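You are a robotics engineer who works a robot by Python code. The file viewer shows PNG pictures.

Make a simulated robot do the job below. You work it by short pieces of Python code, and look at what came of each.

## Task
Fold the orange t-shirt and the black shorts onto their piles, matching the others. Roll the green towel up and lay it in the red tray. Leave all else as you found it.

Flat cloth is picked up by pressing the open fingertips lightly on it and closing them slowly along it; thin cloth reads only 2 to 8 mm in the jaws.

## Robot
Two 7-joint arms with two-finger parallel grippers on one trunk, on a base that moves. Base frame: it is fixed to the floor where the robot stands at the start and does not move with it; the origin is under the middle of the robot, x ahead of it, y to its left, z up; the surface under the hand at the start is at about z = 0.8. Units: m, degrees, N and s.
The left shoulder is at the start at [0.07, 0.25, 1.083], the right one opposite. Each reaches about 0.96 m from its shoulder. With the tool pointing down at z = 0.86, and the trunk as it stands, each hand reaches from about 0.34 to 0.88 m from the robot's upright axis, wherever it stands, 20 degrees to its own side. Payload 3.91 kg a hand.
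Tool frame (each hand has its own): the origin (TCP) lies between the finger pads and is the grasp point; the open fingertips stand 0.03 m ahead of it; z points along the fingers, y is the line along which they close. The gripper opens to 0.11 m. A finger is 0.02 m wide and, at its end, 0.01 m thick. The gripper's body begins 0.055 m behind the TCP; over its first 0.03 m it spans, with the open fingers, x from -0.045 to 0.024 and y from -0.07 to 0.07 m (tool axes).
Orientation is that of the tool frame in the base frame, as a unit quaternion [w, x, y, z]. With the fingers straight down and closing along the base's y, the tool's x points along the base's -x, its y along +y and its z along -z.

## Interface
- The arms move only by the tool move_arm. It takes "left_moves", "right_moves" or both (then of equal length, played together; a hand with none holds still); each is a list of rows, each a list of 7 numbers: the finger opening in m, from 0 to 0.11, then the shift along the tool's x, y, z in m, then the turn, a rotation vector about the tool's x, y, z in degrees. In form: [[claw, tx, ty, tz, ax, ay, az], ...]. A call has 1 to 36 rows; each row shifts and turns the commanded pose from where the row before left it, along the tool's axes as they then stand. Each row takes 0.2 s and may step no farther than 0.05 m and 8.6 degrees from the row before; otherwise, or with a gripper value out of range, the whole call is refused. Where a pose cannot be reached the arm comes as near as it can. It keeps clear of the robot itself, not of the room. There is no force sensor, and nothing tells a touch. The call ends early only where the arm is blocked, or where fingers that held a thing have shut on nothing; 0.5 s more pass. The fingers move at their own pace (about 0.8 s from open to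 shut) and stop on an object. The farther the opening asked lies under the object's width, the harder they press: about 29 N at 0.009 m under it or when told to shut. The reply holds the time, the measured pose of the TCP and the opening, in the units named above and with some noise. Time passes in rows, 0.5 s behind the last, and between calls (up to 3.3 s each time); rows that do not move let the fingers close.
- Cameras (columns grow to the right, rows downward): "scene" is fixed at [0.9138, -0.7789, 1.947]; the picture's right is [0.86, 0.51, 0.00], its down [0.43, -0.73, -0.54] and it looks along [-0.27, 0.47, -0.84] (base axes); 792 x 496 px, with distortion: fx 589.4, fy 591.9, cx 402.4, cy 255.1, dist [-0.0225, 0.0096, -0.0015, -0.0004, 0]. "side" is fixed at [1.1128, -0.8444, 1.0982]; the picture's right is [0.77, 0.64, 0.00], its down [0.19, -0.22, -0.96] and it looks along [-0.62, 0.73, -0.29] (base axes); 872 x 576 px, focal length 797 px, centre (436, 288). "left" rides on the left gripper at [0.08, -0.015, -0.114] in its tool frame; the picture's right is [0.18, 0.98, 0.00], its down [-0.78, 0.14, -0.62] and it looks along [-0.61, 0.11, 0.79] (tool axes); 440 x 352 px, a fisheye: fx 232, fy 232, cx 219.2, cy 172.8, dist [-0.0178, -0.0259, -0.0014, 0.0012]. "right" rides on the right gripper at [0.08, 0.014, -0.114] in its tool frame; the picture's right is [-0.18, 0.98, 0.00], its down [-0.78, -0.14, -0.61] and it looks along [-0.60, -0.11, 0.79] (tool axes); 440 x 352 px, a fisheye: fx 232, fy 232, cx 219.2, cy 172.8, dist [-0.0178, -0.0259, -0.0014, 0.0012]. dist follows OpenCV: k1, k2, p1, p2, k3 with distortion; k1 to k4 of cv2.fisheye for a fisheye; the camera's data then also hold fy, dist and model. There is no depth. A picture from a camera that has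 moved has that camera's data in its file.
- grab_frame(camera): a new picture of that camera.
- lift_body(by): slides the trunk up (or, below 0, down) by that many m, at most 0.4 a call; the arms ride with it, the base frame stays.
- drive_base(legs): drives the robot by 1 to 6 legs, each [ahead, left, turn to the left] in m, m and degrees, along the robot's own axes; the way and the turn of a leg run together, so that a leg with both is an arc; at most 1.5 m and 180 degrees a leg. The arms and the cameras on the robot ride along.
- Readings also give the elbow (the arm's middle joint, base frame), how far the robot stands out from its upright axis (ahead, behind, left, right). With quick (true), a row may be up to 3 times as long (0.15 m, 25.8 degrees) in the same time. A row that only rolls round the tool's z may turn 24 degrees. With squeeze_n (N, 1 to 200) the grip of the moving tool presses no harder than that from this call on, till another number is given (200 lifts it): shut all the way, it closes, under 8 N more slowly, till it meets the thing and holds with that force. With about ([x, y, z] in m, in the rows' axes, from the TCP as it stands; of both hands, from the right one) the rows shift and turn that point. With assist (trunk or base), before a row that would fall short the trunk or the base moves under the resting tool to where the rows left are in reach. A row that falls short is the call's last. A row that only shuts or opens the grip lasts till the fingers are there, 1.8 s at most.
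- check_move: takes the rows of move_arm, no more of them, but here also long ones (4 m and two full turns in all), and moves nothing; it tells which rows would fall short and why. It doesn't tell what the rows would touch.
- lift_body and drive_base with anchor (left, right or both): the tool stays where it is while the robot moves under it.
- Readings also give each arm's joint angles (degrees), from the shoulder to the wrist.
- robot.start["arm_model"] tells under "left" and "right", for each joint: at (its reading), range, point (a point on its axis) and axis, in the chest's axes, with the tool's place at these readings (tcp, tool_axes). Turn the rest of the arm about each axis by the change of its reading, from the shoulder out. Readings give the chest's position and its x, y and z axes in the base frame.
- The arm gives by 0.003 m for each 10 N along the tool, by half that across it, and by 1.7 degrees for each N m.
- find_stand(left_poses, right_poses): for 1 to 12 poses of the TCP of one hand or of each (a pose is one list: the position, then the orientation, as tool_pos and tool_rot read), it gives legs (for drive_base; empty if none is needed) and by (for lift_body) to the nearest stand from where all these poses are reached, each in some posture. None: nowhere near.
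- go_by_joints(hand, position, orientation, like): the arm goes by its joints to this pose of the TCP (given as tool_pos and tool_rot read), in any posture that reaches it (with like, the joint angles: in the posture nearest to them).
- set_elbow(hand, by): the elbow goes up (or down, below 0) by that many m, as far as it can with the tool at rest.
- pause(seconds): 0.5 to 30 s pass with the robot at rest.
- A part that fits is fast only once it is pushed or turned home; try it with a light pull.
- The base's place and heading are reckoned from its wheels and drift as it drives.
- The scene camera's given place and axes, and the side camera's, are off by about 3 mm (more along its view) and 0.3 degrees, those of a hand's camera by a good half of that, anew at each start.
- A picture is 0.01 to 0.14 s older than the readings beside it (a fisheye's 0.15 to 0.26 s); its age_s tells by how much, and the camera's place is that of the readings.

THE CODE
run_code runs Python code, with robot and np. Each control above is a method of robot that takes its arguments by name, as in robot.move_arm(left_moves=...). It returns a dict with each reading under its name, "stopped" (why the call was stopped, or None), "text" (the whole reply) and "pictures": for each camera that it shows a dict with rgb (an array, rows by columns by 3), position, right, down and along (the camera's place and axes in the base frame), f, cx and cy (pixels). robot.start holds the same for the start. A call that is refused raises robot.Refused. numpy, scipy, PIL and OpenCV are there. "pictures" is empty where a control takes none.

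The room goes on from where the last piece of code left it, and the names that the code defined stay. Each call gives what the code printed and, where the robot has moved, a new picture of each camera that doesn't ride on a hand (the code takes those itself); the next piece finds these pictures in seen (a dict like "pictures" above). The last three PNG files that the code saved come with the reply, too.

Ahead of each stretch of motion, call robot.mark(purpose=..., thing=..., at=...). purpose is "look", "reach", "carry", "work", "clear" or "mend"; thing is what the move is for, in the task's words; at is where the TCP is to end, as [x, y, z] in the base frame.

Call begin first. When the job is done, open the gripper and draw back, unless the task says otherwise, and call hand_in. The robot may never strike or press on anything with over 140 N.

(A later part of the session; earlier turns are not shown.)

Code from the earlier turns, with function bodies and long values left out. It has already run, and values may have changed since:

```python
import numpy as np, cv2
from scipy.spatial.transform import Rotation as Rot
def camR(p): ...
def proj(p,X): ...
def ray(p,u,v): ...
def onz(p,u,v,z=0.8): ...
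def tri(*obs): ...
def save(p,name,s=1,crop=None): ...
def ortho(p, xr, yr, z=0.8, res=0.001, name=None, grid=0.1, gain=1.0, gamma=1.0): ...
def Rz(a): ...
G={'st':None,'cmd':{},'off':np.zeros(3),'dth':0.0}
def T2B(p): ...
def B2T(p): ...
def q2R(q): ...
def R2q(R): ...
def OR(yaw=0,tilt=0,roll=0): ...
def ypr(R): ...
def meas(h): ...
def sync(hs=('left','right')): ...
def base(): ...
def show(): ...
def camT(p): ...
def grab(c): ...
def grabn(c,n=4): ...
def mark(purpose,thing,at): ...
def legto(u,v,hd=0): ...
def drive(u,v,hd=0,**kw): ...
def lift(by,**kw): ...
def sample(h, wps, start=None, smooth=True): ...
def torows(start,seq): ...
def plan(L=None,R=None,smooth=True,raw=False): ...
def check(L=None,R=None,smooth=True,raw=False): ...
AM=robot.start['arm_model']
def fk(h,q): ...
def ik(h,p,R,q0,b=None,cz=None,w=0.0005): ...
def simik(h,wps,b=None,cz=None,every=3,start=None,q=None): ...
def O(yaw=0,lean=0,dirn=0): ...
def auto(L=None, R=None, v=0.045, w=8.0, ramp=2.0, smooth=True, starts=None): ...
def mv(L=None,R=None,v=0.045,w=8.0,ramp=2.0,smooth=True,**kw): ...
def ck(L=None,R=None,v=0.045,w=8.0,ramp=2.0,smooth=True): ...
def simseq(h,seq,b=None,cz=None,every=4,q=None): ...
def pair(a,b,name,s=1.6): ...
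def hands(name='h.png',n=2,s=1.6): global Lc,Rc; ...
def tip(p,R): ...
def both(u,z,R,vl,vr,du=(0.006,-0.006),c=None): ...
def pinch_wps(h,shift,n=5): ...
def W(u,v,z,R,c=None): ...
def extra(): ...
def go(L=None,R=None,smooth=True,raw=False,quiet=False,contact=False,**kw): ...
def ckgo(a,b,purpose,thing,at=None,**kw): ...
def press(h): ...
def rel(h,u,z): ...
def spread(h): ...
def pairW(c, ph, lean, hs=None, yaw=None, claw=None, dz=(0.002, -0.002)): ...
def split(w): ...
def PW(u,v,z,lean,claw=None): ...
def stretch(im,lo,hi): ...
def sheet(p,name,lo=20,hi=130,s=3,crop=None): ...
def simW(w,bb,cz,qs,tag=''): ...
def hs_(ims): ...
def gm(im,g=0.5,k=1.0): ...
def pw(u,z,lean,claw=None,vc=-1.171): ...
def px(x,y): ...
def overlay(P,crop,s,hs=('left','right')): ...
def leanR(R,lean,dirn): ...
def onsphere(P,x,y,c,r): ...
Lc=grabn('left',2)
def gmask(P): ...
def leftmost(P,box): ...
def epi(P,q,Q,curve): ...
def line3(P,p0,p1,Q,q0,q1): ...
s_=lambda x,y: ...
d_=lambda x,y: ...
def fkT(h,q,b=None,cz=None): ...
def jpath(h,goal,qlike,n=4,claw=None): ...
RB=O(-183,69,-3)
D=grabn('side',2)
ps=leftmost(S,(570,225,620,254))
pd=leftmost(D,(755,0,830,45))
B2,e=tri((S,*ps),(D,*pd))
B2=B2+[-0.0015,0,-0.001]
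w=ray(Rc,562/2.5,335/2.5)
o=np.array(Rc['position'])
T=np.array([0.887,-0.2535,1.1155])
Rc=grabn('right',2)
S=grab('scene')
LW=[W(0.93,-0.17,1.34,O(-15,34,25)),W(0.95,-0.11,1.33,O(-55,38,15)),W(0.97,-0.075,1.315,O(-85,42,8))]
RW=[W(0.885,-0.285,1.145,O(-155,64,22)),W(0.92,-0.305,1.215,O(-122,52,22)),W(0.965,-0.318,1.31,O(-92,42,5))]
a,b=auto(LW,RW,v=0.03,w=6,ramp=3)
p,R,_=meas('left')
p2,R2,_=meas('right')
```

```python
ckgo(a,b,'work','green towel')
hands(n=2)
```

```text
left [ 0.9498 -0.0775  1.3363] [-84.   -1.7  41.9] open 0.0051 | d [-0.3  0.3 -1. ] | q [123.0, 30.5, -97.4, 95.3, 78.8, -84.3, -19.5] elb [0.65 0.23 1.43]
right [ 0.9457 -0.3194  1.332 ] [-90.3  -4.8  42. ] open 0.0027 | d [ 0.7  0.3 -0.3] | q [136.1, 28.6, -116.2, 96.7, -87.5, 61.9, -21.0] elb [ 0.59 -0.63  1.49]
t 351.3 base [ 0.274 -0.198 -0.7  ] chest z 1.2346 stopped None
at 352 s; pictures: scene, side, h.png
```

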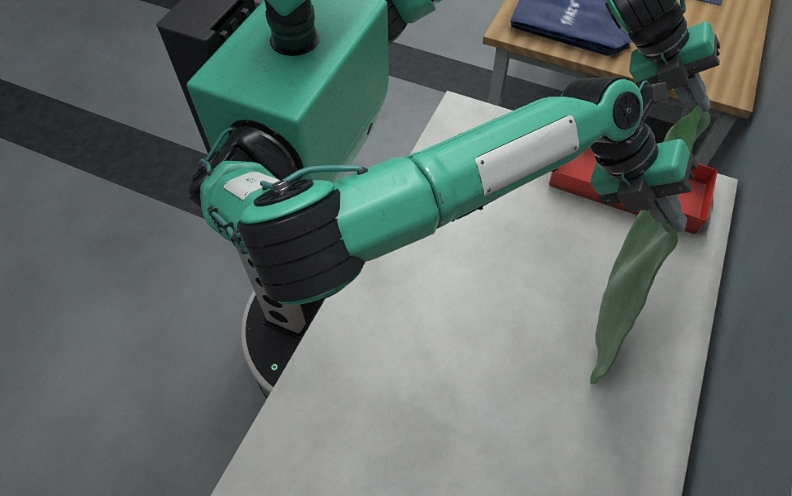

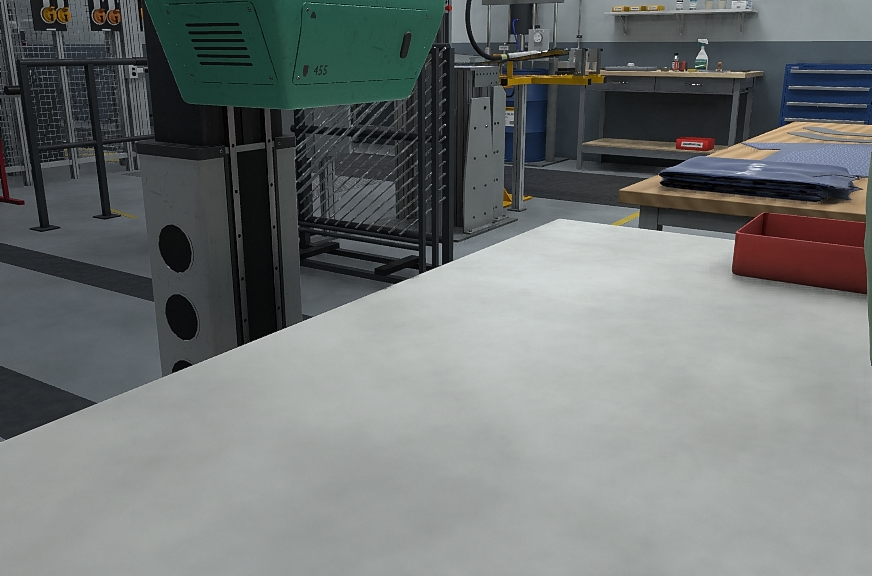

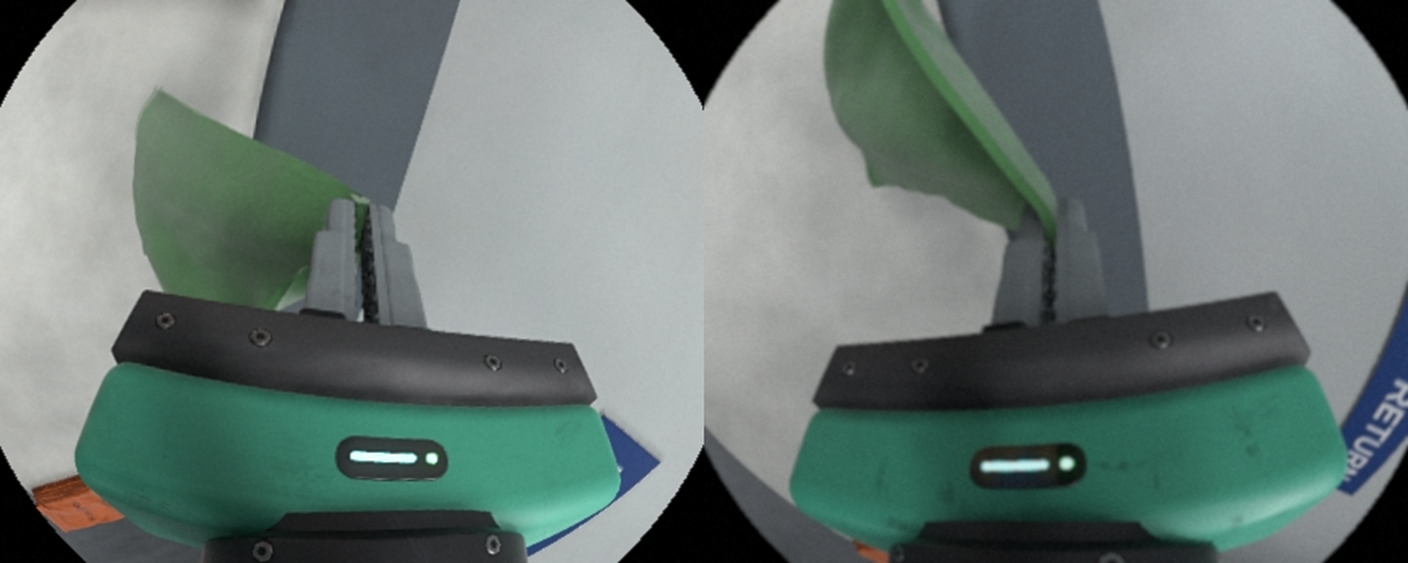

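```python
VC=-0.198
def MR(h,tilt,spin,az=0):
    # fingers point inward (az degrees forward), tilt below level; spin 0 = camera up, + = rolling away from the robot
    sg=1 if h=='left' else -1
    d=-sg*(90-az); R=O(d-180,90-tilt,d)
    return R@Rot.from_rotvec([0,0,-sg*np.radians(spin)]).as_matrix()
for h in ('left','right'):
    R0=MR(h,25,0); R9=MR(h,25,90); print(h,'z',R0[:,2].round(2),'x0',R0[:,0].round(2),'x90',R9[:,0].round(2))
rng=np.random.default_rng(0)
def allik(h,p,R,n=25,b=None,cz=None):
    rg=np.array(AM[h]['range']); out=[]
    for i in range(n):
        q0=rg[:,0]+rng.random(7)*(rg[:,1]-rg[:,0]); q0[:4]=np.array([80,45,-100,120])+rng.normal(size=4)*25
        q,e,a,el=ik(h,p,R,q0,b,cz)
        if e<1e-3 and a<0.3: out.append((q,el))
    return out
for h,sg in (('left',1),('right',-1)):
    R=MR(h,25,0); p=tip([0.63,VC+sg*0.11,0.812],R)
    for q,el in sorted(allik(h,p,R,16),key=lambda x:x[1][2]): print(h,q.round(0),el.round(2))
```

```text
left z [ 0.   -0.91 -0.42] x0 [ 0.   -0.42  0.91] x90 [-0.    0.42 -0.91]
right z [-0.91  0.38 -0.18] x0 [-0.42 -0.82  0.38] x90 [ 0.42 -0.82  0.38]
right [ -19.   -2.   -0.   78.  -36.   92. -170.] [ 0.23 -0.43  0.85]
right [ -19.   -2.   -0.   78.  -36.   92. -170.] [ 0.23 -0.43  0.85]
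right [ -0.  31. -58.  78.  16.  85. 150.] [ 0.35 -0.64  0.88]
right [   2.   32.  -61.   78. -162.  -85.  -32.] [ 0.36 -0.64  0.89]
right [   2.   32.  -61.   78. -162.  -85.  -32.] [ 0.36 -0.64  0.89]
right [  11.   35.  -76.   78. -152.  -89.  -40.] [ 0.4  -0.66  0.9 ]
right [  16.   35.  -85.   78. -146.  -91.  -44.] [ 0.43 -0.66  0.91]
right [  22.   35.  -94.   78. -140.  -94.  -48.] [ 0.46 -0.66  0.92]
right [ 22.  35. -96.  78.  40.  95. 132.] [ 0.46 -0.66  0.92]
right [ 23.  35. -97.  78.  41.  95. 131.] [ 0.47 -0.66  0.92]
right [  24.   35.  -98.   78. -139.  -95.  -49.] [ 0.47 -0.66  0.92]
right [  33.   33. -113.   78.   50.  101.  125.] [ 0.52 -0.65  0.94]
right [  33.   33. -113.   78.   50.  102.  125.] [ 0.52 -0.65  0.94]
right [  35.   32. -117.   78.   52.  103.  124.] [ 0.53 -0.65  0.95]
right [  40.   30. -125.   78. -123. -107.  -59.] [ 0.55 -0.64  0.95]
at 352 s; pictures: none, as the robot has not moved
```

```python
R0=np.diag([-1.,1,-1]); print(ypr(meas('left')[1]),O(-90,30,0)[:,2])
for h in ('left','right'):
    print(h,'z',MR(h,25,0)[:,2].round(2),'x0',MR(h,25,0)[:,0].round(2),'x90',MR(h,25,90)[:,0].round(2))
for h,sg in (('left',1),('right',-1)):
    R=MR(h,25,0); p=tip([0.63,VC+sg*0.11,0.812],R)
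    for q,el in sorted(allik(h,p,R,22),key=lambda x:x[1][2]): print(h,q.round(0),el.round(2))
```

```text
[-84.   -1.7  41.9] [ 0.5        0.        -0.8660254]
left z [ 0.   -0.91 -0.42] x0 [ 0.   -0.42  0.91] x90 [1. 0. 0.]
right z [ 0.    0.91 -0.42] x0 [-0.    0.42  0.91] x90 [1. 0. 0.]
left [  4.  55. -44. 117. -74.  41. -79.] [0.38 0.37 0.99]
left [ 16.  60. -60. 117. 115. -33.  96.] [0.42 0.39 1.03]
left [ 21.  61. -66. 117. 118. -30.  93.] [0.43 0.39 1.04]
left [ 34.  63. -82. 117. -51.  25. -94.] [0.46 0.4  1.07]
left [ 34.  63. -82. 117. 129. -25.  85.] [0.46 0.4  1.07]
left [ 40.  63. -89. 117. -45.  23. -99.] [0.48 0.4  1.08]
left [  43.   63.  -94.  117.  -41.   21. -103.] [0.48 0.4  1.09]
left [  51.   63. -103.  117.  150.  -19.   68.] [0.5  0.4  1.11]
left [  53.   63. -105.  117.  -28.   19. -114.] [0.51 0.4  1.11]
left [  55.   62. -108.  117.  155.  -18.   63.] [0.51 0.4  1.11]
left [  58.   62. -112.  117.  -18.   18. -122.] [0.52 0.39 1.12]
left [  58.   62. -112.  117.  162.  -18.   57.] [0.52 0.39 1.12]
left [  61.   61. -116.  117.  -12.   17. -128.] [0.53 0.39 1.13]
left [  63.   61. -118.  117.   -8.   17. -132.] [0.53 0.39 1.13]
left [  73.   57. -131.  117.   18.   18. -155.] [0.57 0.38 1.16]
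left [  73.   57. -131.  117. -162.  -18.   25.] [0.57 0.38 1.16]
left [  73.   57. -131.  117. -162.  -18.   25.] [0.57 0.38 1.16]
left [  77.   55. -136.  117.   29.   19. -165.] [0.58 0.37 1.17]
left [  80.   53. -140.  117.   35.   20. -170.] [0.59 0.36 1.18]
left [  83.   51. -145.  117. -136.  -22.    3.] [0.61 0.35 1.19]
left [  83.   51. -145.  117. -135.  -23.    2.] [0.61 0.35 1.19]
right [  8.  55. -48. 116. -73.  41. -80.] [ 0.38 -0.77  1.  ]
right [ 15.  58. -58. 116. -68.  36. -83.] [ 0.4  -0.78  1.02]
right [ 24.  60. -69. 116. -61.  31. -87.] [ 0.43 -0.79  1.04]
right [ 25.  61. -70. 116. 120. -31.  93.] [ 0.43 -0.79  1.05]
right [ 32.  62. -79. 116. -54.  27. -92.] [ 0.45 -0.79  1.06]
right [ 39.  62. -87. 116. -48.  25. -97.] [ 0.46 -0.79  1.08]
right [ 39.  62. -87. 116. -48.  25. -97.] [ 0.46 -0.79  1.08]
right [ 39.  62. -88. 116. 132. -24.  83.] [ 0.46 -0.79  1.08]
right [ 39.  62. -88. 116. 132. -24.  83.] [ 0.46 -0.79  1.08]
right [ 41.  62. -89. 116. 134. -24.  82.] [ 0.47 -0.79  1.08]
right [  54.   61. -106.  116.  -28.   20. -113.] [ 0.5  -0.79  1.11]
right [  62.   60. -116.  116.  -12.   18. -127.] [ 0.52 -0.79  1.13]
right [  73.   56. -131.  116.   15.   18. -152.] [ 0.56 -0.77  1.16]
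right [  74.   55. -132.  116. -162.  -18.   26.] [ 0.56 -0.77  1.16]
right [  76.   54. -135.  116. -156.  -19.   20.] [ 0.57 -0.77  1.16]
right [  79.   52. -139.  116.   32.   20. -167.] [ 0.58 -0.76  1.17]
right [  81.   51. -141.  116.   36.   21. -170.] [ 0.59 -0.75  1.18]
right [  83.   49. -145.  116. -136.  -23.    3.] [ 0.6  -0.74  1.19]
right [  83.   49. -145.  116. -136.  -23.    3.] [ 0.6  -0.74  1.19]
right [  83.   49. -145.  116. -136.  -23.    3.] [ 0.6  -0.74  1.19]
at 352 s; pictures: none, as the robot has not moved
```

```python
def spinrange(cz,u,tilt,z,az=0):
    h='left'; q=np.array([70,57,-128,117,10,20,-150.]); out=[]
    R=MR(h,25,0); q,e,a,el=ik(h,tip([u,VC+0.11,0.812],R),R,q,cz=cz); s0=(q.round(0),el.round(2),round(e,3))
    last=None
    for sp in range(10,520,10):
        f=min(1,sp/60); R=MR(h,25+(tilt-25)*f,sp,az*f); q,e,a,el=ik(h,tip([u,VC+0.11,0.812+(z-0.812)*f],R),R,q,cz=cz)
        if e>0.001 or a>0.5: break
        last=(sp,q.round(0),el.round(2))
    print('cz',cz,'u',u,'tilt',tilt,'start',*s0,'end',*last)
for cz in (1.234,1.33,1.40):
    for u in (0.56,0.63):
        spinrange(cz,u,10,0.92); spinrange(cz,u,25,0.83)
print(G['st']['text'])
```

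```text
cz 1.234 u 0.56 tilt 10 start [  62.   63. -125.  124.   10.   12. -156.] [0.51 0.4  1.13] 0.0 end 340 [  85.   65. -145.  131.   34.   29.  165.] [0.53 0.41 1.2 ]
cz 1.234 u 0.56 tilt 25 start [  62.   63. -125.  124.   10.   12. -156.] [0.51 0.4  1.13] 0.0 end 360 [  80.   57. -145.  127.   52.   16.  167.] [0.57 0.38 1.18]
cz 1.234 u 0.63 tilt 10 start [  71.   58. -128.  117.   11.   17. -149.] [0.56 0.38 1.15] 0.0 end 330 [  90.   58. -145.  123.   36.   34.  162.] [0.57 0.38 1.22]
cz 1.234 u 0.63 tilt 25 start [  71.   58. -128.  117.   11.   17. -149.] [0.56 0.38 1.15] 0.0 end 340 [  85.   52. -145.  119.   42.   21.  165.] [0.6  0.36 1.2 ]
cz 1.33 u 0.56 tilt 10 start [  47.   56. -117.  109.   13.   18. -164.] [0.52 0.37 1.16] 0.0 end 350 [  73.   54. -145.  117.   44.   38.  162.] [0.58 0.37 1.24]
cz 1.33 u 0.56 tilt 25 start [  47.   56. -117.  109.   13.   18. -164.] [0.52 0.37 1.16] 0.0 end 370 [  69.   47. -145.  112.   58.   26.  169.] [0.6  0.34 1.21]
cz 1.33 u 0.63 tilt 10 start [  56.   52. -121.  102.   13.   22. -157.] [0.56 0.35 1.18] 0.0 end 350 [  78.   49. -145.  110.   44.   42.  170.] [0.61 0.34 1.26]
cz 1.33 u 0.63 tilt 25 start [  56.   52. -121.  102.   13.   22. -157.] [0.56 0.35 1.18] 0.0 end 350 [  74.   44. -145.  105.   51.   29.  165.] [0.63 0.32 1.23]
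cz 1.4 u 0.56 tilt 10 start [  41.   50. -115.   97.   15.   23. -168.] [0.52 0.35 1.19] 0.0 end 360 [  65.   46. -145.  106.   47.   45.  168.] [0.6  0.33 1.27]
cz 1.4 u 0.56 tilt 25 start [  41.   50. -115.   97.   15.   23. -168.] [0.52 0.35 1.19] 0.0 end 370 [  61.   41. -145.  100.   59.   33.  170.] [0.61 0.3  1.24]
cz 1.4 u 0.63 tilt 10 start [  48.   46. -118.   90.   15.   28. -161.] [0.56 0.32 1.2 ] 0.0 end 350 [  70.   43. -145.   99.   47.   48.  167.] [0.63 0.31 1.28]
cz 1.4 u 0.63 tilt 25 start [  48.   46. -118.   90.   15.   28. -161.] [0.56 0.32 1.2 ] 0.0 end 350 [  66.   37. -145.   93.   53.   36.  163.] [0.64 0.28 1.25]
time_s: 351.3
left_tool_pos: [0.9526, 0.0272, 1.3363]
left_tool_rot: [0.213, 0.59, 0.724, 0.287]
left_opening: 0.0051
left_joint angles: [123.0, 30.5, -97.4, 95.3, 78.8, -84.3, -19.5]
left_elbow: [0.6221, 0.302, 1.4259]
right_tool_pos: [0.975, -0.2137, 1.332]
right_tool_rot: [0.21, 0.635, 0.683, 0.292]
right_opening: 0.0027
right_joint angles: [136.1, 28.6, -116.2, 96.7, -87.5, 61.9, -21.0]
right_elbow: [0.6601, -0.5598, 1.4879]
left joints allow a turn about the tool's z of: [150.0, -210.0]
right joints allow a turn about the tool's z of: [190.0, -150.0]
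trunk travel left (down, up): [-0.67, 0.27]
robot x, y, heading: [0.2944, -0.1663, 5.6]
stands out: [0.7, 0.29, 0.51, 0.51]
chest position: [0.3008, -0.1665, 1.2346]
chest axes: [[0.9955, 0.0943, -0.0041], [-0.0943, 0.9955, 0.0], [0.0041, 0.0004, 1.0]]
at 352 s; pictures: none, as the robot has not moved
```

```python
mark('work','green towel',G['cmd']['left'][0])
lift(0.10,anchor='both')
def tw(u,z,lean,hs=0.126,claw=None):
    return W(u+0.004,VC+hs,z+0.003,O(-86,lean,4),claw),W(u-0.005,VC-hs,z-0.002,O(-90,lean,0),claw)
w=[tw(1.06,1.305,42),tw(1.105,1.285,42),tw(1.10,1.25,42),tw(1.0,1.16,40),tw(0.85,1.015,36),tw(0.72,0.89,32),tw(0.635,0.824,30)]
a,b=auto(*split(w),v=0.032,w=5,ramp=3)
print(len(a)); ckgo(a,b,'work','green towel',contact=True)
hands(n=2)
S=grabn('scene',3); ortho(S,(0.5,1.2),(-0.5,0.1),z=0.804,res=0.0008,name='o.png',grid=0.05)
```

```text
left [ 0.9496 -0.078   1.3354] [-84.   -1.7  41.9] open 0.0051 | d [0. 0. 0.] | q [117.2, 32.1, -103.0, 103.0, 71.0, -78.7, -10.8] elb [0.66 0.24 1.49]
right [ 0.9457 -0.3195  1.331 ] [-90.3  -4.8  42. ] open 0.0027 | d [0. 0. 0.] | q [131.1, 28.8, -122.0, 104.1, -98.9, 55.0, -9.4] elb [ 0.62 -0.63  1.56]
t 354.6 base [ 0.274 -0.198 -0.7  ] chest z 1.3347 stopped None
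28
left [ 0.6256 -0.0701  0.8534] [-86.2  -0.2  30.2] open 0.0051 | d [1.6 3.  0.4] | q [62.4, 31.0, -126.7, 126.3, 10.9, -85.9, 34.1] elb [0.66 0.24 1.16]
right [ 0.6137 -0.3249  0.8498] [-89.9   0.3  29.5] open 0.0027 | d [-1.3 -0.9  1.8] | q [78.0, 14.2, -146.7, 126.3, -163.9, 78.7, 53.2] elb [ 0.72 -0.54  1.24]
t 361.5 base [ 0.274 -0.198 -0.7  ] chest z 1.3349 stopped None
at 362 s; pictures: scene, side, h.png, o.png
```

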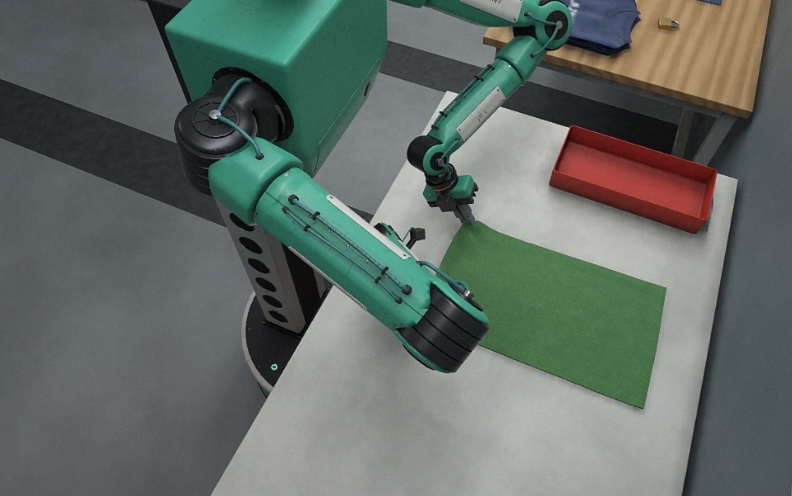

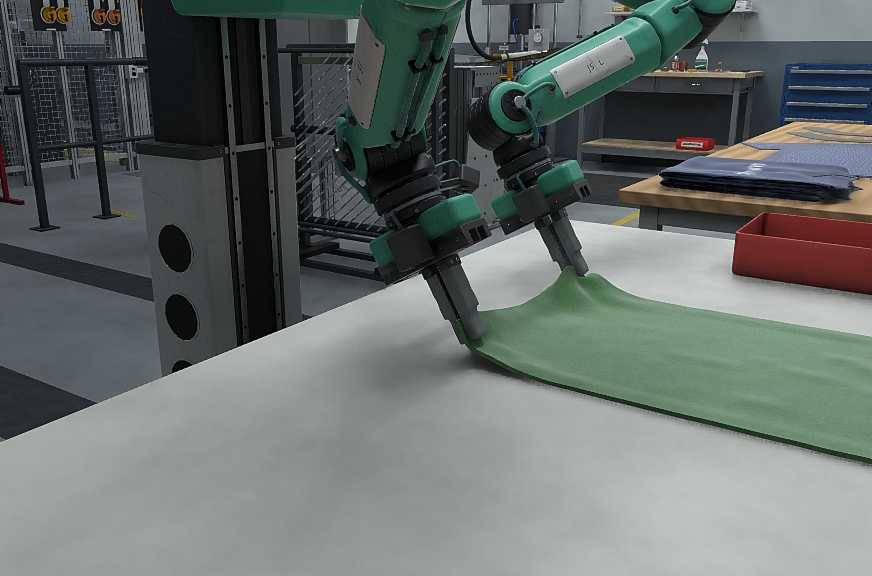

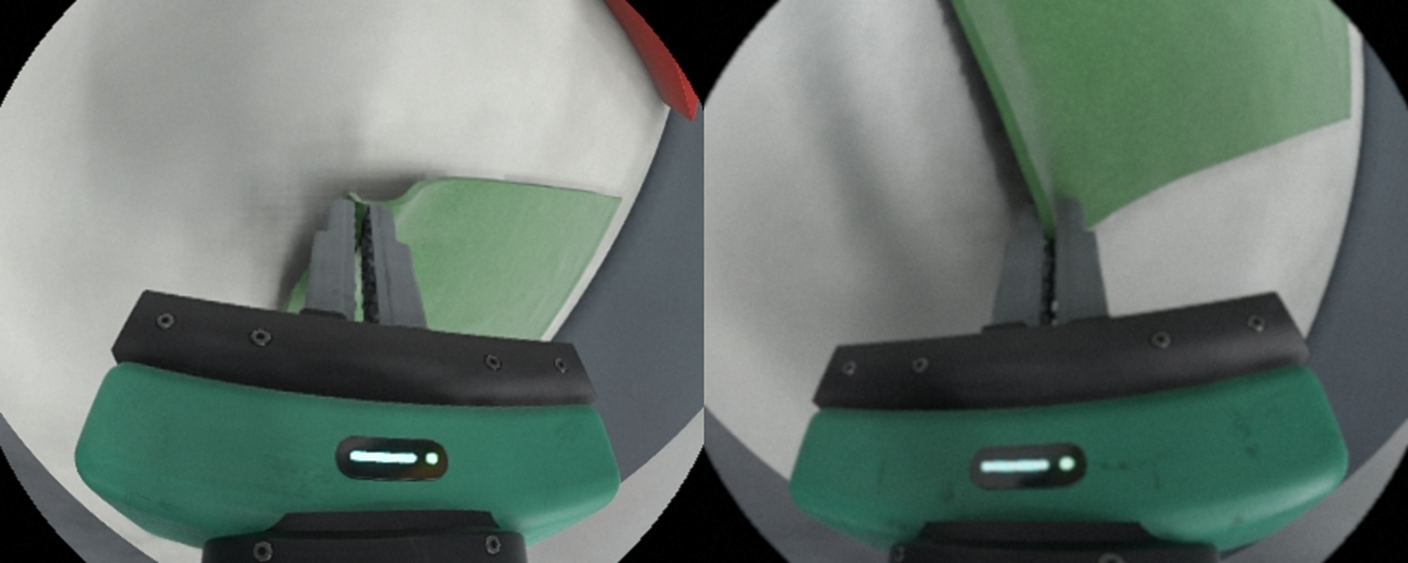

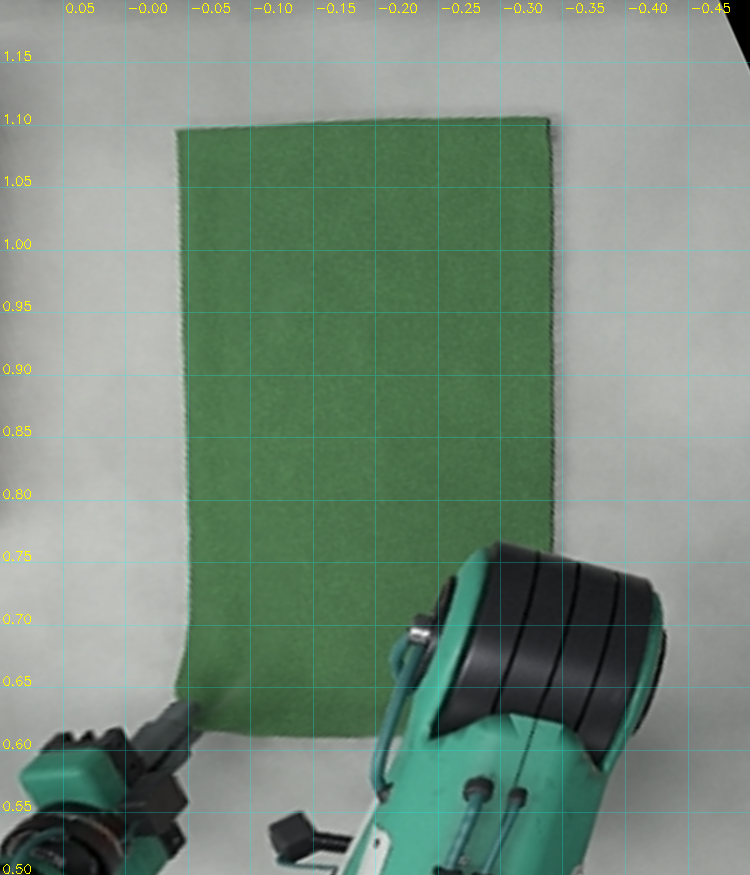

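```python
sync()
LD=[(3,)+W(0.637,-0.072,0.832,O(-86,28,4),0.028),(2,)+W(0.622,-0.045,0.85,O(-86,22,-10),0.035),(3,)+W(0.62,-0.02,0.895,O(-92,18,-40),0.045)]
RD=[(3,)+W(0.628,-0.325,0.83,O(-90,27,0),0.028),(2,)+W(0.615,-0.352,0.848,O(-88,20,10),0.035),(3,)+W(0.615,-0.375,0.895,O(-80,14,45),0.045)]
a=sample('left',LD); b=sample('right',RD)
ckgo(a,b,'clear','green towel',contact=True)
hands(n=2)
S=grabn('scene',3); ortho(S,(0.5,1.2),(-0.5,0.1),z=0.804,res=0.0008,name='o.png',grid=0.05)
```

```text
left [ 0.6124 -0.0141  0.9241] [-93.4  11.1  14.2] open 0.0454 | d [-0.5 -0.   0.6] | q [73.6, 54.4, -123.9, 137.9, 28.5, -59.6, 11.8] elb [0.59 0.36 1.25]
right [ 0.6091 -0.3813  0.9245] [-79.1  -8.   11.7] open 0.0451 | d [-0.7 -1.2  0.4] | q [84.8, 46.1, -134.3, 136.4, -145.8, 55.3, 9.1] elb [ 0.62 -0.73  1.29]
t 364.0 base [ 0.274 -0.198 -0.7  ] chest z 1.3338 stopped None
at 364 s; pictures: scene, side, h.png, o.png
```

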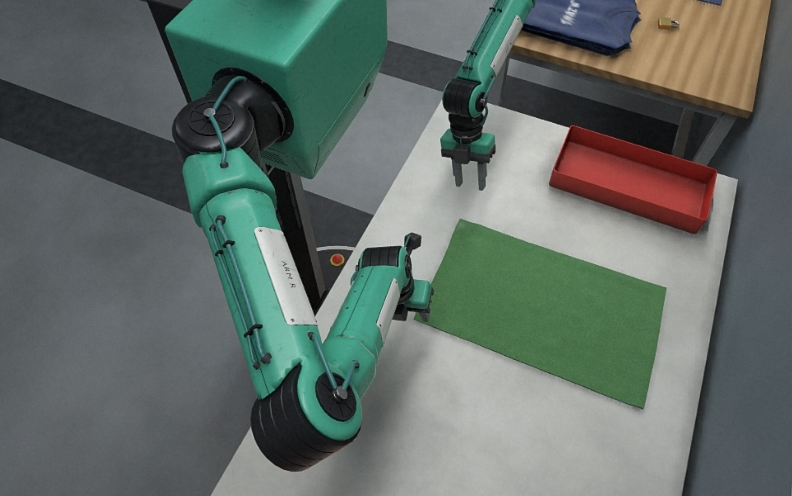

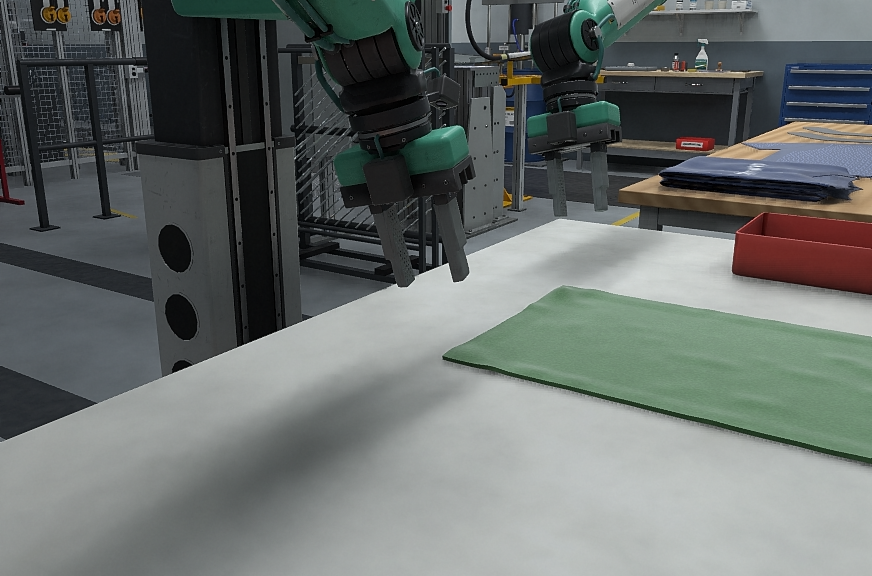

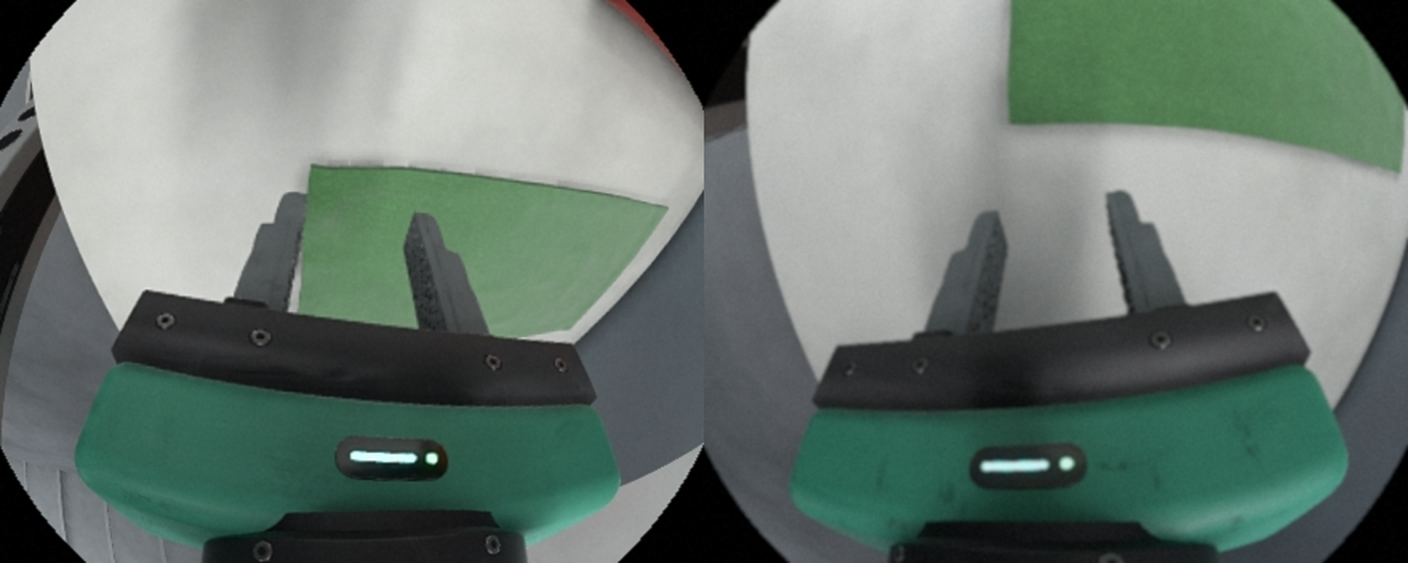

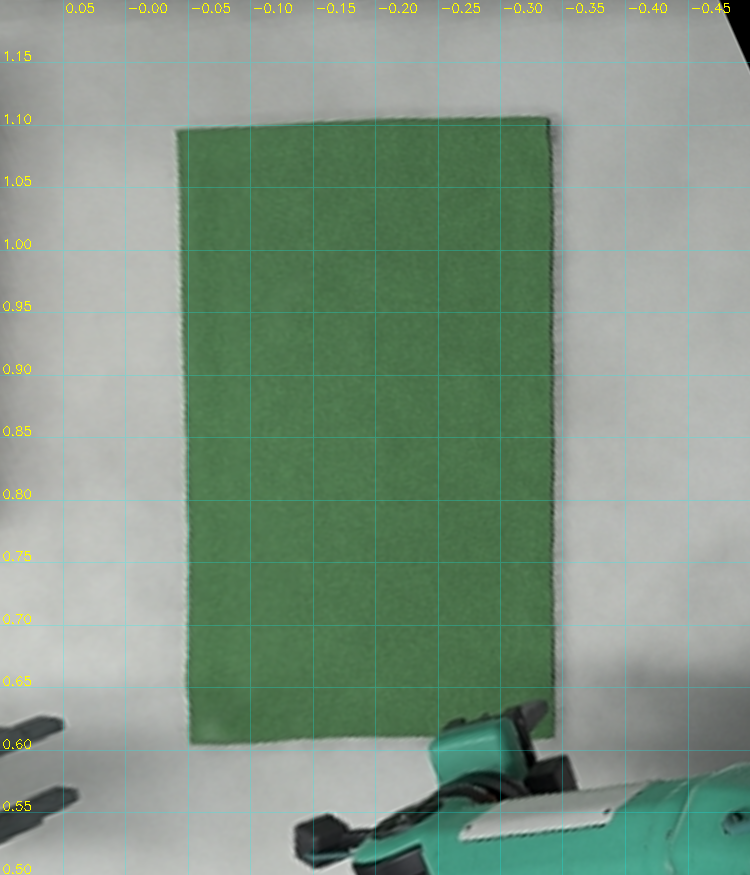

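```python
def gpts(h,c):
    P=[]
    for sg in (-1,1):
        for x in (-0.01,0.01): P+= [[x,sg*(c/2+0.01),0.03],[x*1.2,sg*(c/2+0.017),0.0]]
    for x in (-0.045,0.024):
        for y in (-0.07,0.07):
            for z in (-0.055,-0.10): P.append([x,y,z])
    yc=-0.015 if h=='left' else 0.014
    for x in (0.065,0.108):
        for y in (-0.025,0.025):
            for z in (-0.105,-0.15): P.append([x,y+yc,z])
    for t in np.radians(np.arange(0,360,30)):
        P+= [[0.05*np.cos(t),0.05*np.sin(t),-0.12],[0.062*np.cos(t),0.062*np.sin(t),-0.19]]
    return np.array(P)
def lowest(h,s,body=True):
    P=gpts(h,s[2]); P=P[8:] if body else P
    return (s[0]+P@s[1].T)[:,2].min()
QL=[56,52,-121,102,13,22,-157]
gl=W(0.625,-0.078,0.865,MR('left',28,0),0.052); gr=W(0.622,-0.316,0.862,MR('right',28,0),0.052)
wl=jpath('left',gl,QL,n=6); wr=jpath('right',gr,QL,n=6)
for x,y in zip(wl,wr): print((x[0]+0.03*x[1][:,2]).round(3),x[1][:,2].round(2),round(lowest('left',x,False),3),'|',(y[0]+0.03*y[1][:,2]).round(3),y[1][:,2].round(2),round(lowest('right',y,False),3))
a,b=auto(wl,wr,w=8.3,ramp=1.5); print(len(a))
ql=simseq('left',a,every=4); qr=simseq('right',b,every=4)
```

```text
goal q [  66.   56. -127.  112.   12.   17. -152.] 0.0 0.01
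goal q [  66.   54. -128.  111.   12.   17. -152.] 0.0 0.01
[ 0.63  -0.043  0.881] [ 0.23 -0.35 -0.91] 0.866 | [ 0.548 -0.382  0.872] [-0.18  0.18 -0.97] 0.866
[ 0.638 -0.061  0.871] [ 0.21 -0.49 -0.85] 0.852 | [ 0.501 -0.364  0.877] [-0.45  0.32 -0.83] 0.863
[ 0.641 -0.074  0.865] [ 0.18 -0.61 -0.77] 0.842 | [ 0.49  -0.332  0.893] [-0.54  0.53 -0.65] 0.876
[ 0.641 -0.082  0.862] [ 0.13 -0.72 -0.68] 0.838 | [ 0.516 -0.305  0.903] [-0.45  0.74 -0.5 ] 0.887
[ 0.635 -0.083  0.862] [ 0.07 -0.81 -0.58] 0.842 | [ 0.567 -0.296  0.893] [-0.24  0.87 -0.43] 0.881
[ 0.625 -0.078  0.865] [ 0.   -0.88 -0.47] 0.856 | [ 0.622 -0.316  0.862] [ 0.    0.88 -0.47] 0.853
23
left 4 [ 0.62 -0.03  0.91] q [  78.   52. -131.  133.   23.  -45.   -9.] err 0.000 0.0 elb [0.6  0.35 1.27]
left 8 [ 0.63 -0.05  0.9 ] q [  81.   49. -138.  129.   11.  -30.  -28.] err 0.000 0.0 elb [0.62 0.34 1.28]
left 12 [ 0.64 -0.06  0.89] q [  80.   49. -140.  124.   -7.  -18.  -43.] err 0.000 0.0 elb [0.61 0.34 1.27]
left 16 [ 0.64 -0.06  0.88] q [  73.   53. -133.  119.  -28.   -6.  -58.] err 0.000 0.0 elb [0.59 0.36 1.25]
left 20 [ 0.63 -0.06  0.88] q [  53.   60. -110.  115.  -42.   10.  -83.] err 0.000 0.0 elb [0.52 0.39 1.2 ]
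left 23 [ 0.63 -0.05  0.88] q [  41.   61.  -95.  112.  -41.   21. -106.] err 0.000 0.0 elb [0.49 0.39 1.18]
right 4 [ 0.55 -0.39  0.9 ] q [  89.   42. -143.  132. -121.   42.  -12.] err 0.000 0.0 elb [ 0.64 -0.71  1.31]
right 8 [ 0.51 -0.37  0.9 ] q [  86.   43. -142.  127.  -87.   33.  -47.] err 0.000 0.0 elb [ 0.63 -0.72  1.3 ]
right 12 [ 0.51 -0.34  0.91] q [  74.   51. -130.  123.  -64.   35.  -75.] err 0.000 0.0 elb [ 0.58 -0.75  1.25]
right 16 [ 0.54 -0.33  0.92] q [  62.   56. -117.  119.  -49.   32.  -93.] err 0.000 0.0 elb [ 0.54 -0.77  1.22]
right 20 [ 0.59 -0.33  0.9 ] q [  52.   58. -107.  115.  -40.   25. -104.] err 0.000 0.0 elb [ 0.51 -0.78  1.19]
right 23 [ 0.62 -0.34  0.88] q [  46.   59. -101.  111.  -36.   20. -110.] err 0.000 0.0 elb [ 0.49 -0.78  1.18]
at 364 s; pictures: none, as the robot has not moved
```

```python
def spinseq(h,u,v,s0,s1,step,zf,tf):
    out=[]
    n=int(np.ceil(abs(s1-s0)/step))
    for sp in np.linspace(s0,s1,n+1)[1:]:
        R=MR(h,tf(sp),sp); out.append((tip([u,v,zf(sp)],R),R,0.0))
    return out
zf=lambda sp: np.interp(sp,[0,90,180,270,350],[0.82,0.89,0.92,0.89,0.83]); tf=lambda sp: np.interp(sp,[0,90,270,350],[28,14,14,24])
A1=[a[i] for i in range(1,23,2)]+[a[-1]]; B1=[b[i] for i in range(1,23,2)]+[b[-1]]
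A2=spinseq('left',0.61,-0.087,0,400,20,zf,tf); B2=spinseq('right',0.61,-0.307,0,400,20,zf,tf)
print(len(A1),len(A2))
r=check(A1+A2,B1+B2,raw=True)
print([round(lowest('left',s),3) for s in A2])
```

```text
12 20
left rows 32 max step 0.035 turn 20.2
right rows 32 max step 0.034 turn 20.2
left hand would fall short: row 31, 32 (row 31: joint 3, 7 at its end (1 is at the shoulder); short by 0.002 m and 15.0 degrees; another posture of the arm reaches the last pose; with assist the robot looks for a place from which the rows are in reach)
right hand would fall short: row 31, 32 (row 31: joint 3, 7 at its end (1 is at the shoulder); short by 0.001 m and 16.0 degrees; another posture of the arm reaches the last pose; with assist the robot looks for a place from which the rows are in reach)
[np.float64(0.811), np.float64(0.809), np.float64(0.815), np.float64(0.831), np.float64(0.843), np.float64(0.847), np.float64(0.834), np.float64(0.834), np.float64(0.848), np.float64(0.844), np.float64(0.853), np.float64(0.85), np.float64(0.843), np.float64(0.831), np.float64(0.814), np.float64(0.807), np.float64(0.809), np.float64(0.823), np.float64(0.804), np.float64(0.792)]
at 364 s; pictures: scene, side
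```

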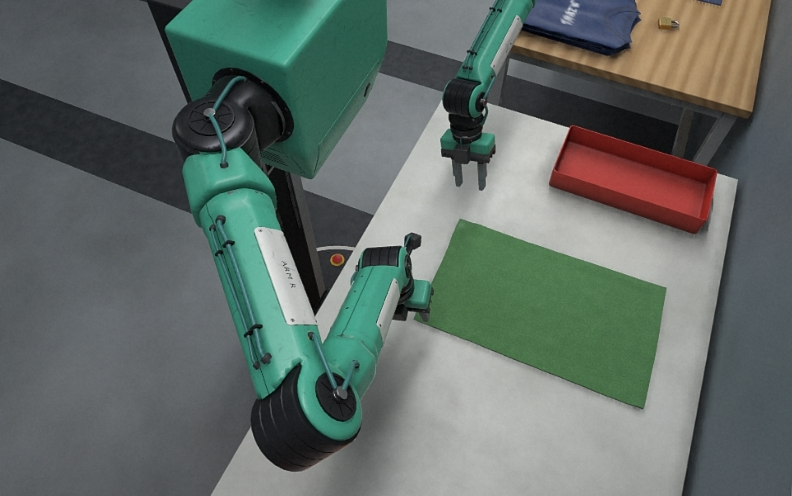

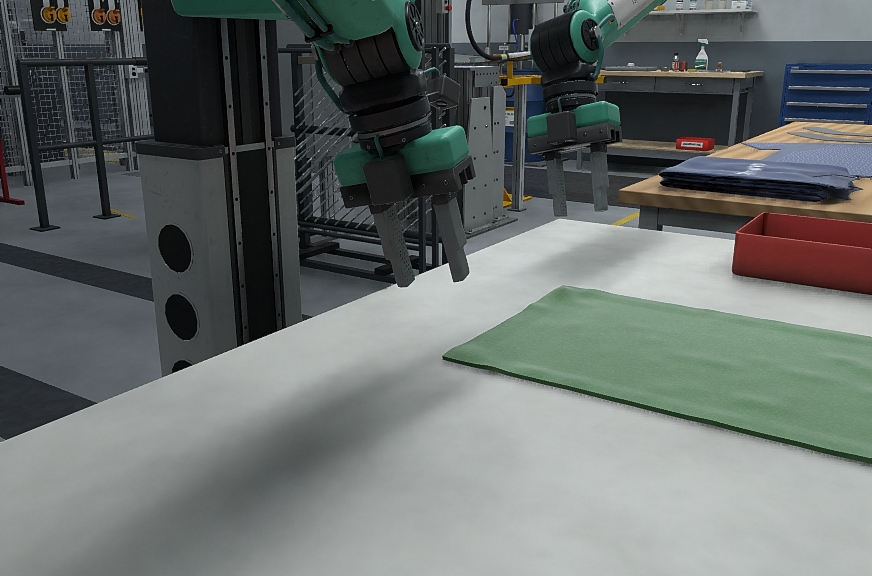

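```python
ckgo(a,b,'reach','green towel')
hands(n=3)
o1=ortho(Lc,(0.55,0.72),(-0.17,0.0),z=0.807,res=0.00025,grid=0.02)
o2=ortho(Rc,(0.55,0.72),(-0.39,-0.22),z=0.802,res=0.00025,grid=0.02)
save(np.hstack([o1,o2]),'o.png')
```

```text
left [ 0.6254 -0.0516  0.879 ] [ 89.7 -62.1  -0.3] open 0.0513 | d [ 0.4 -0.1 -0.1] | q [44.5, 61.6, -99.7, 112.5, -35.0, 19.4, -112.0] elb [0.5  0.39 1.18]
right [ 0.6218 -0.3445  0.8761] [-89.2 -62.3   1. ] open 0.0512 | d [-0.2 -2.   0. ] | q [39.8, 60.0, -93.6, 111.6, -43.7, 21.8, -105.1] elb [ 0.47 -0.79  1.17]
t 369.1 base [ 0.274 -0.198 -0.7  ] chest z 1.3349 stopped None
at 369 s; pictures: scene, side, h.png, o.png
```

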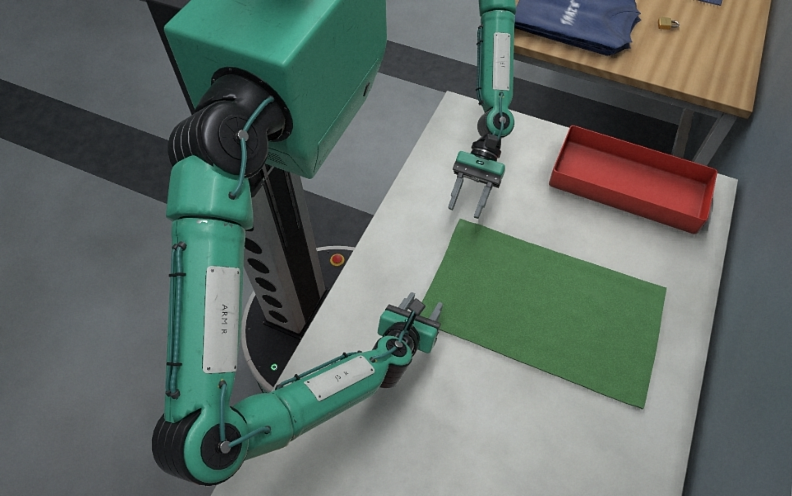

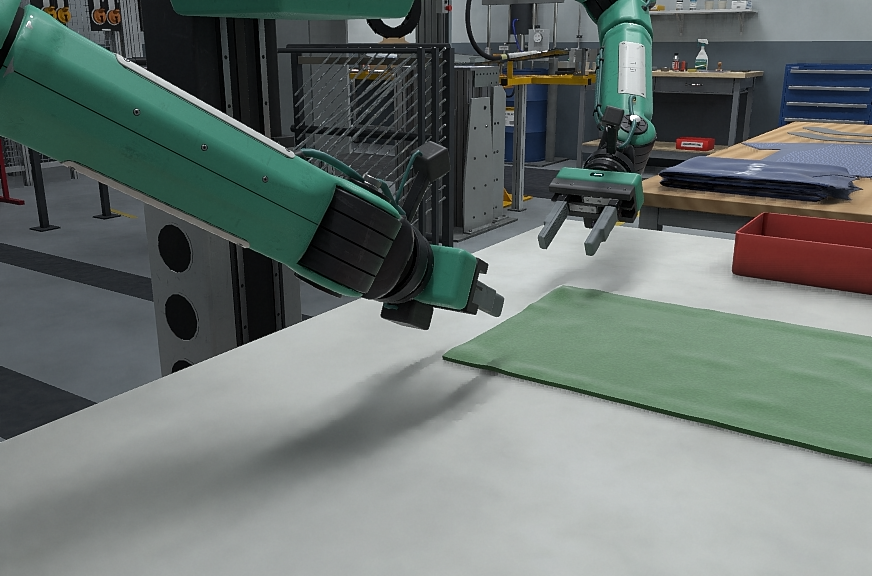

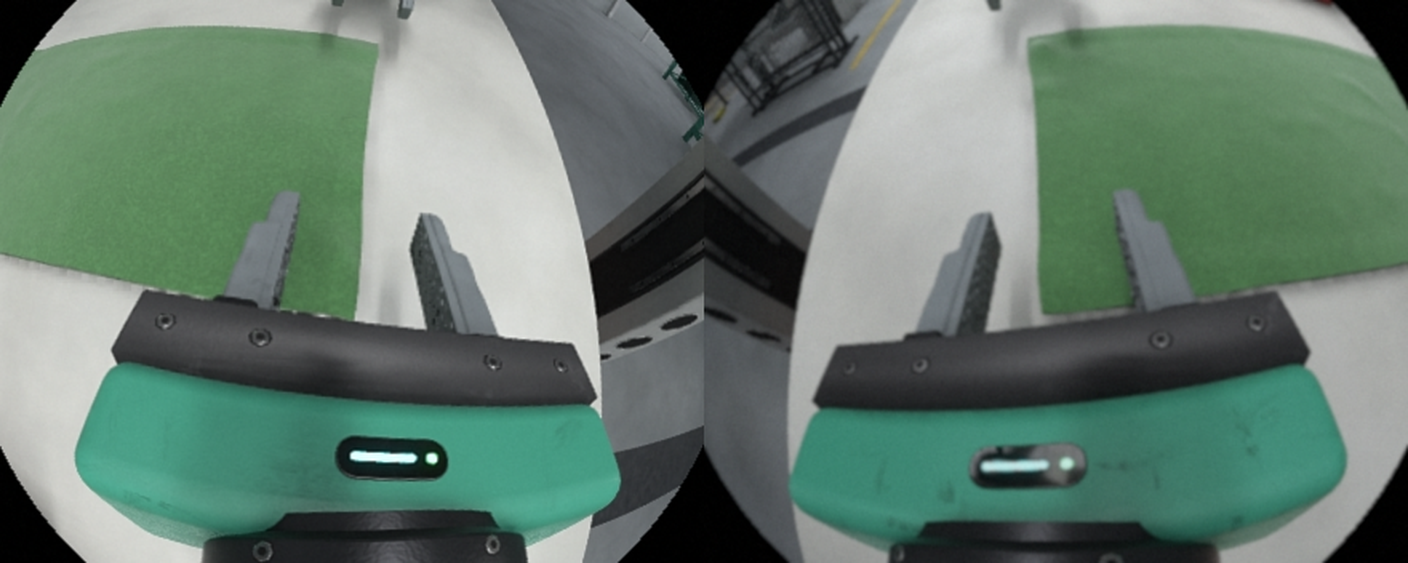

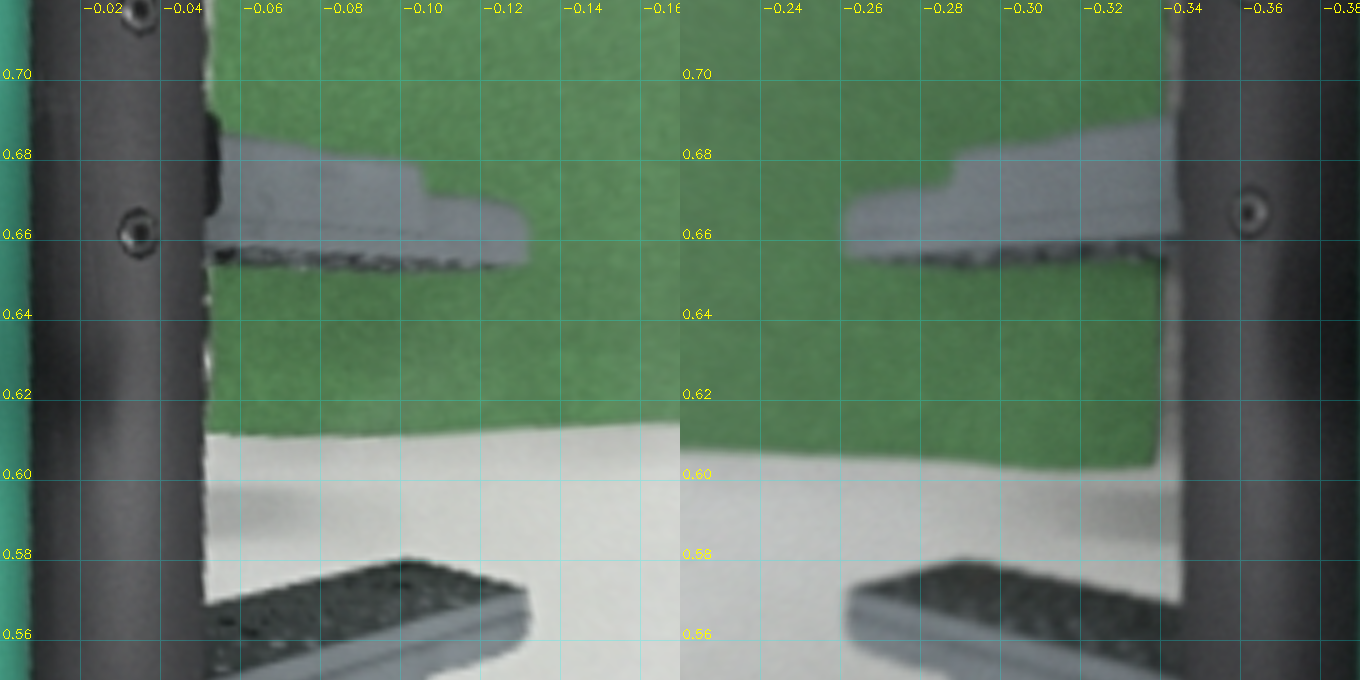

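```python
RL=MR('left',28,-4); RR=MR('right',28,-4)
a=sample('left',[(3,)+W(0.628,-0.097,0.824,RL),(2,)+W(0.628,-0.098,0.811,RL)])
b=sample('right',[(3,)+W(0.620,-0.296,0.819,RR),(2,)+W(0.620,-0.295,0.806,RR)])
ckgo(a,b,'reach','green towel',contact=True)
print(press('left'),press('right'))
hands(n=2)
D=grabn('side',2); save(gm(D['rgb'][200:400,380:680],0.8,1.2),'b.png',4)
```

```text
left [ 0.6267 -0.0728  0.826 ] [ 81.6 -62.   -7.1] open 0.0513 | d [-1.3 -1.3  0.9] | q [37.2, 54.9, -95.0, 104.1, -35.2, 20.6, -119.1] elb [0.5  0.36 1.14]
right [ 0.6202 -0.3238  0.828 ] [-81.4 -62.7   7.4] open 0.0508 | d [ 0.2 -2.3  7.9] | q [33.2, 53.7, -89.6, 104.0, -43.6, 23.1, -112.5] elb [ 0.48 -0.76  1.12]
t 370.4 base [ 0.274 -0.198 -0.7  ] chest z 1.3354 stopped None
0.0009158531164230599 0.007915853116423177
at 370 s; pictures: scene, side, h.png, b.png
```

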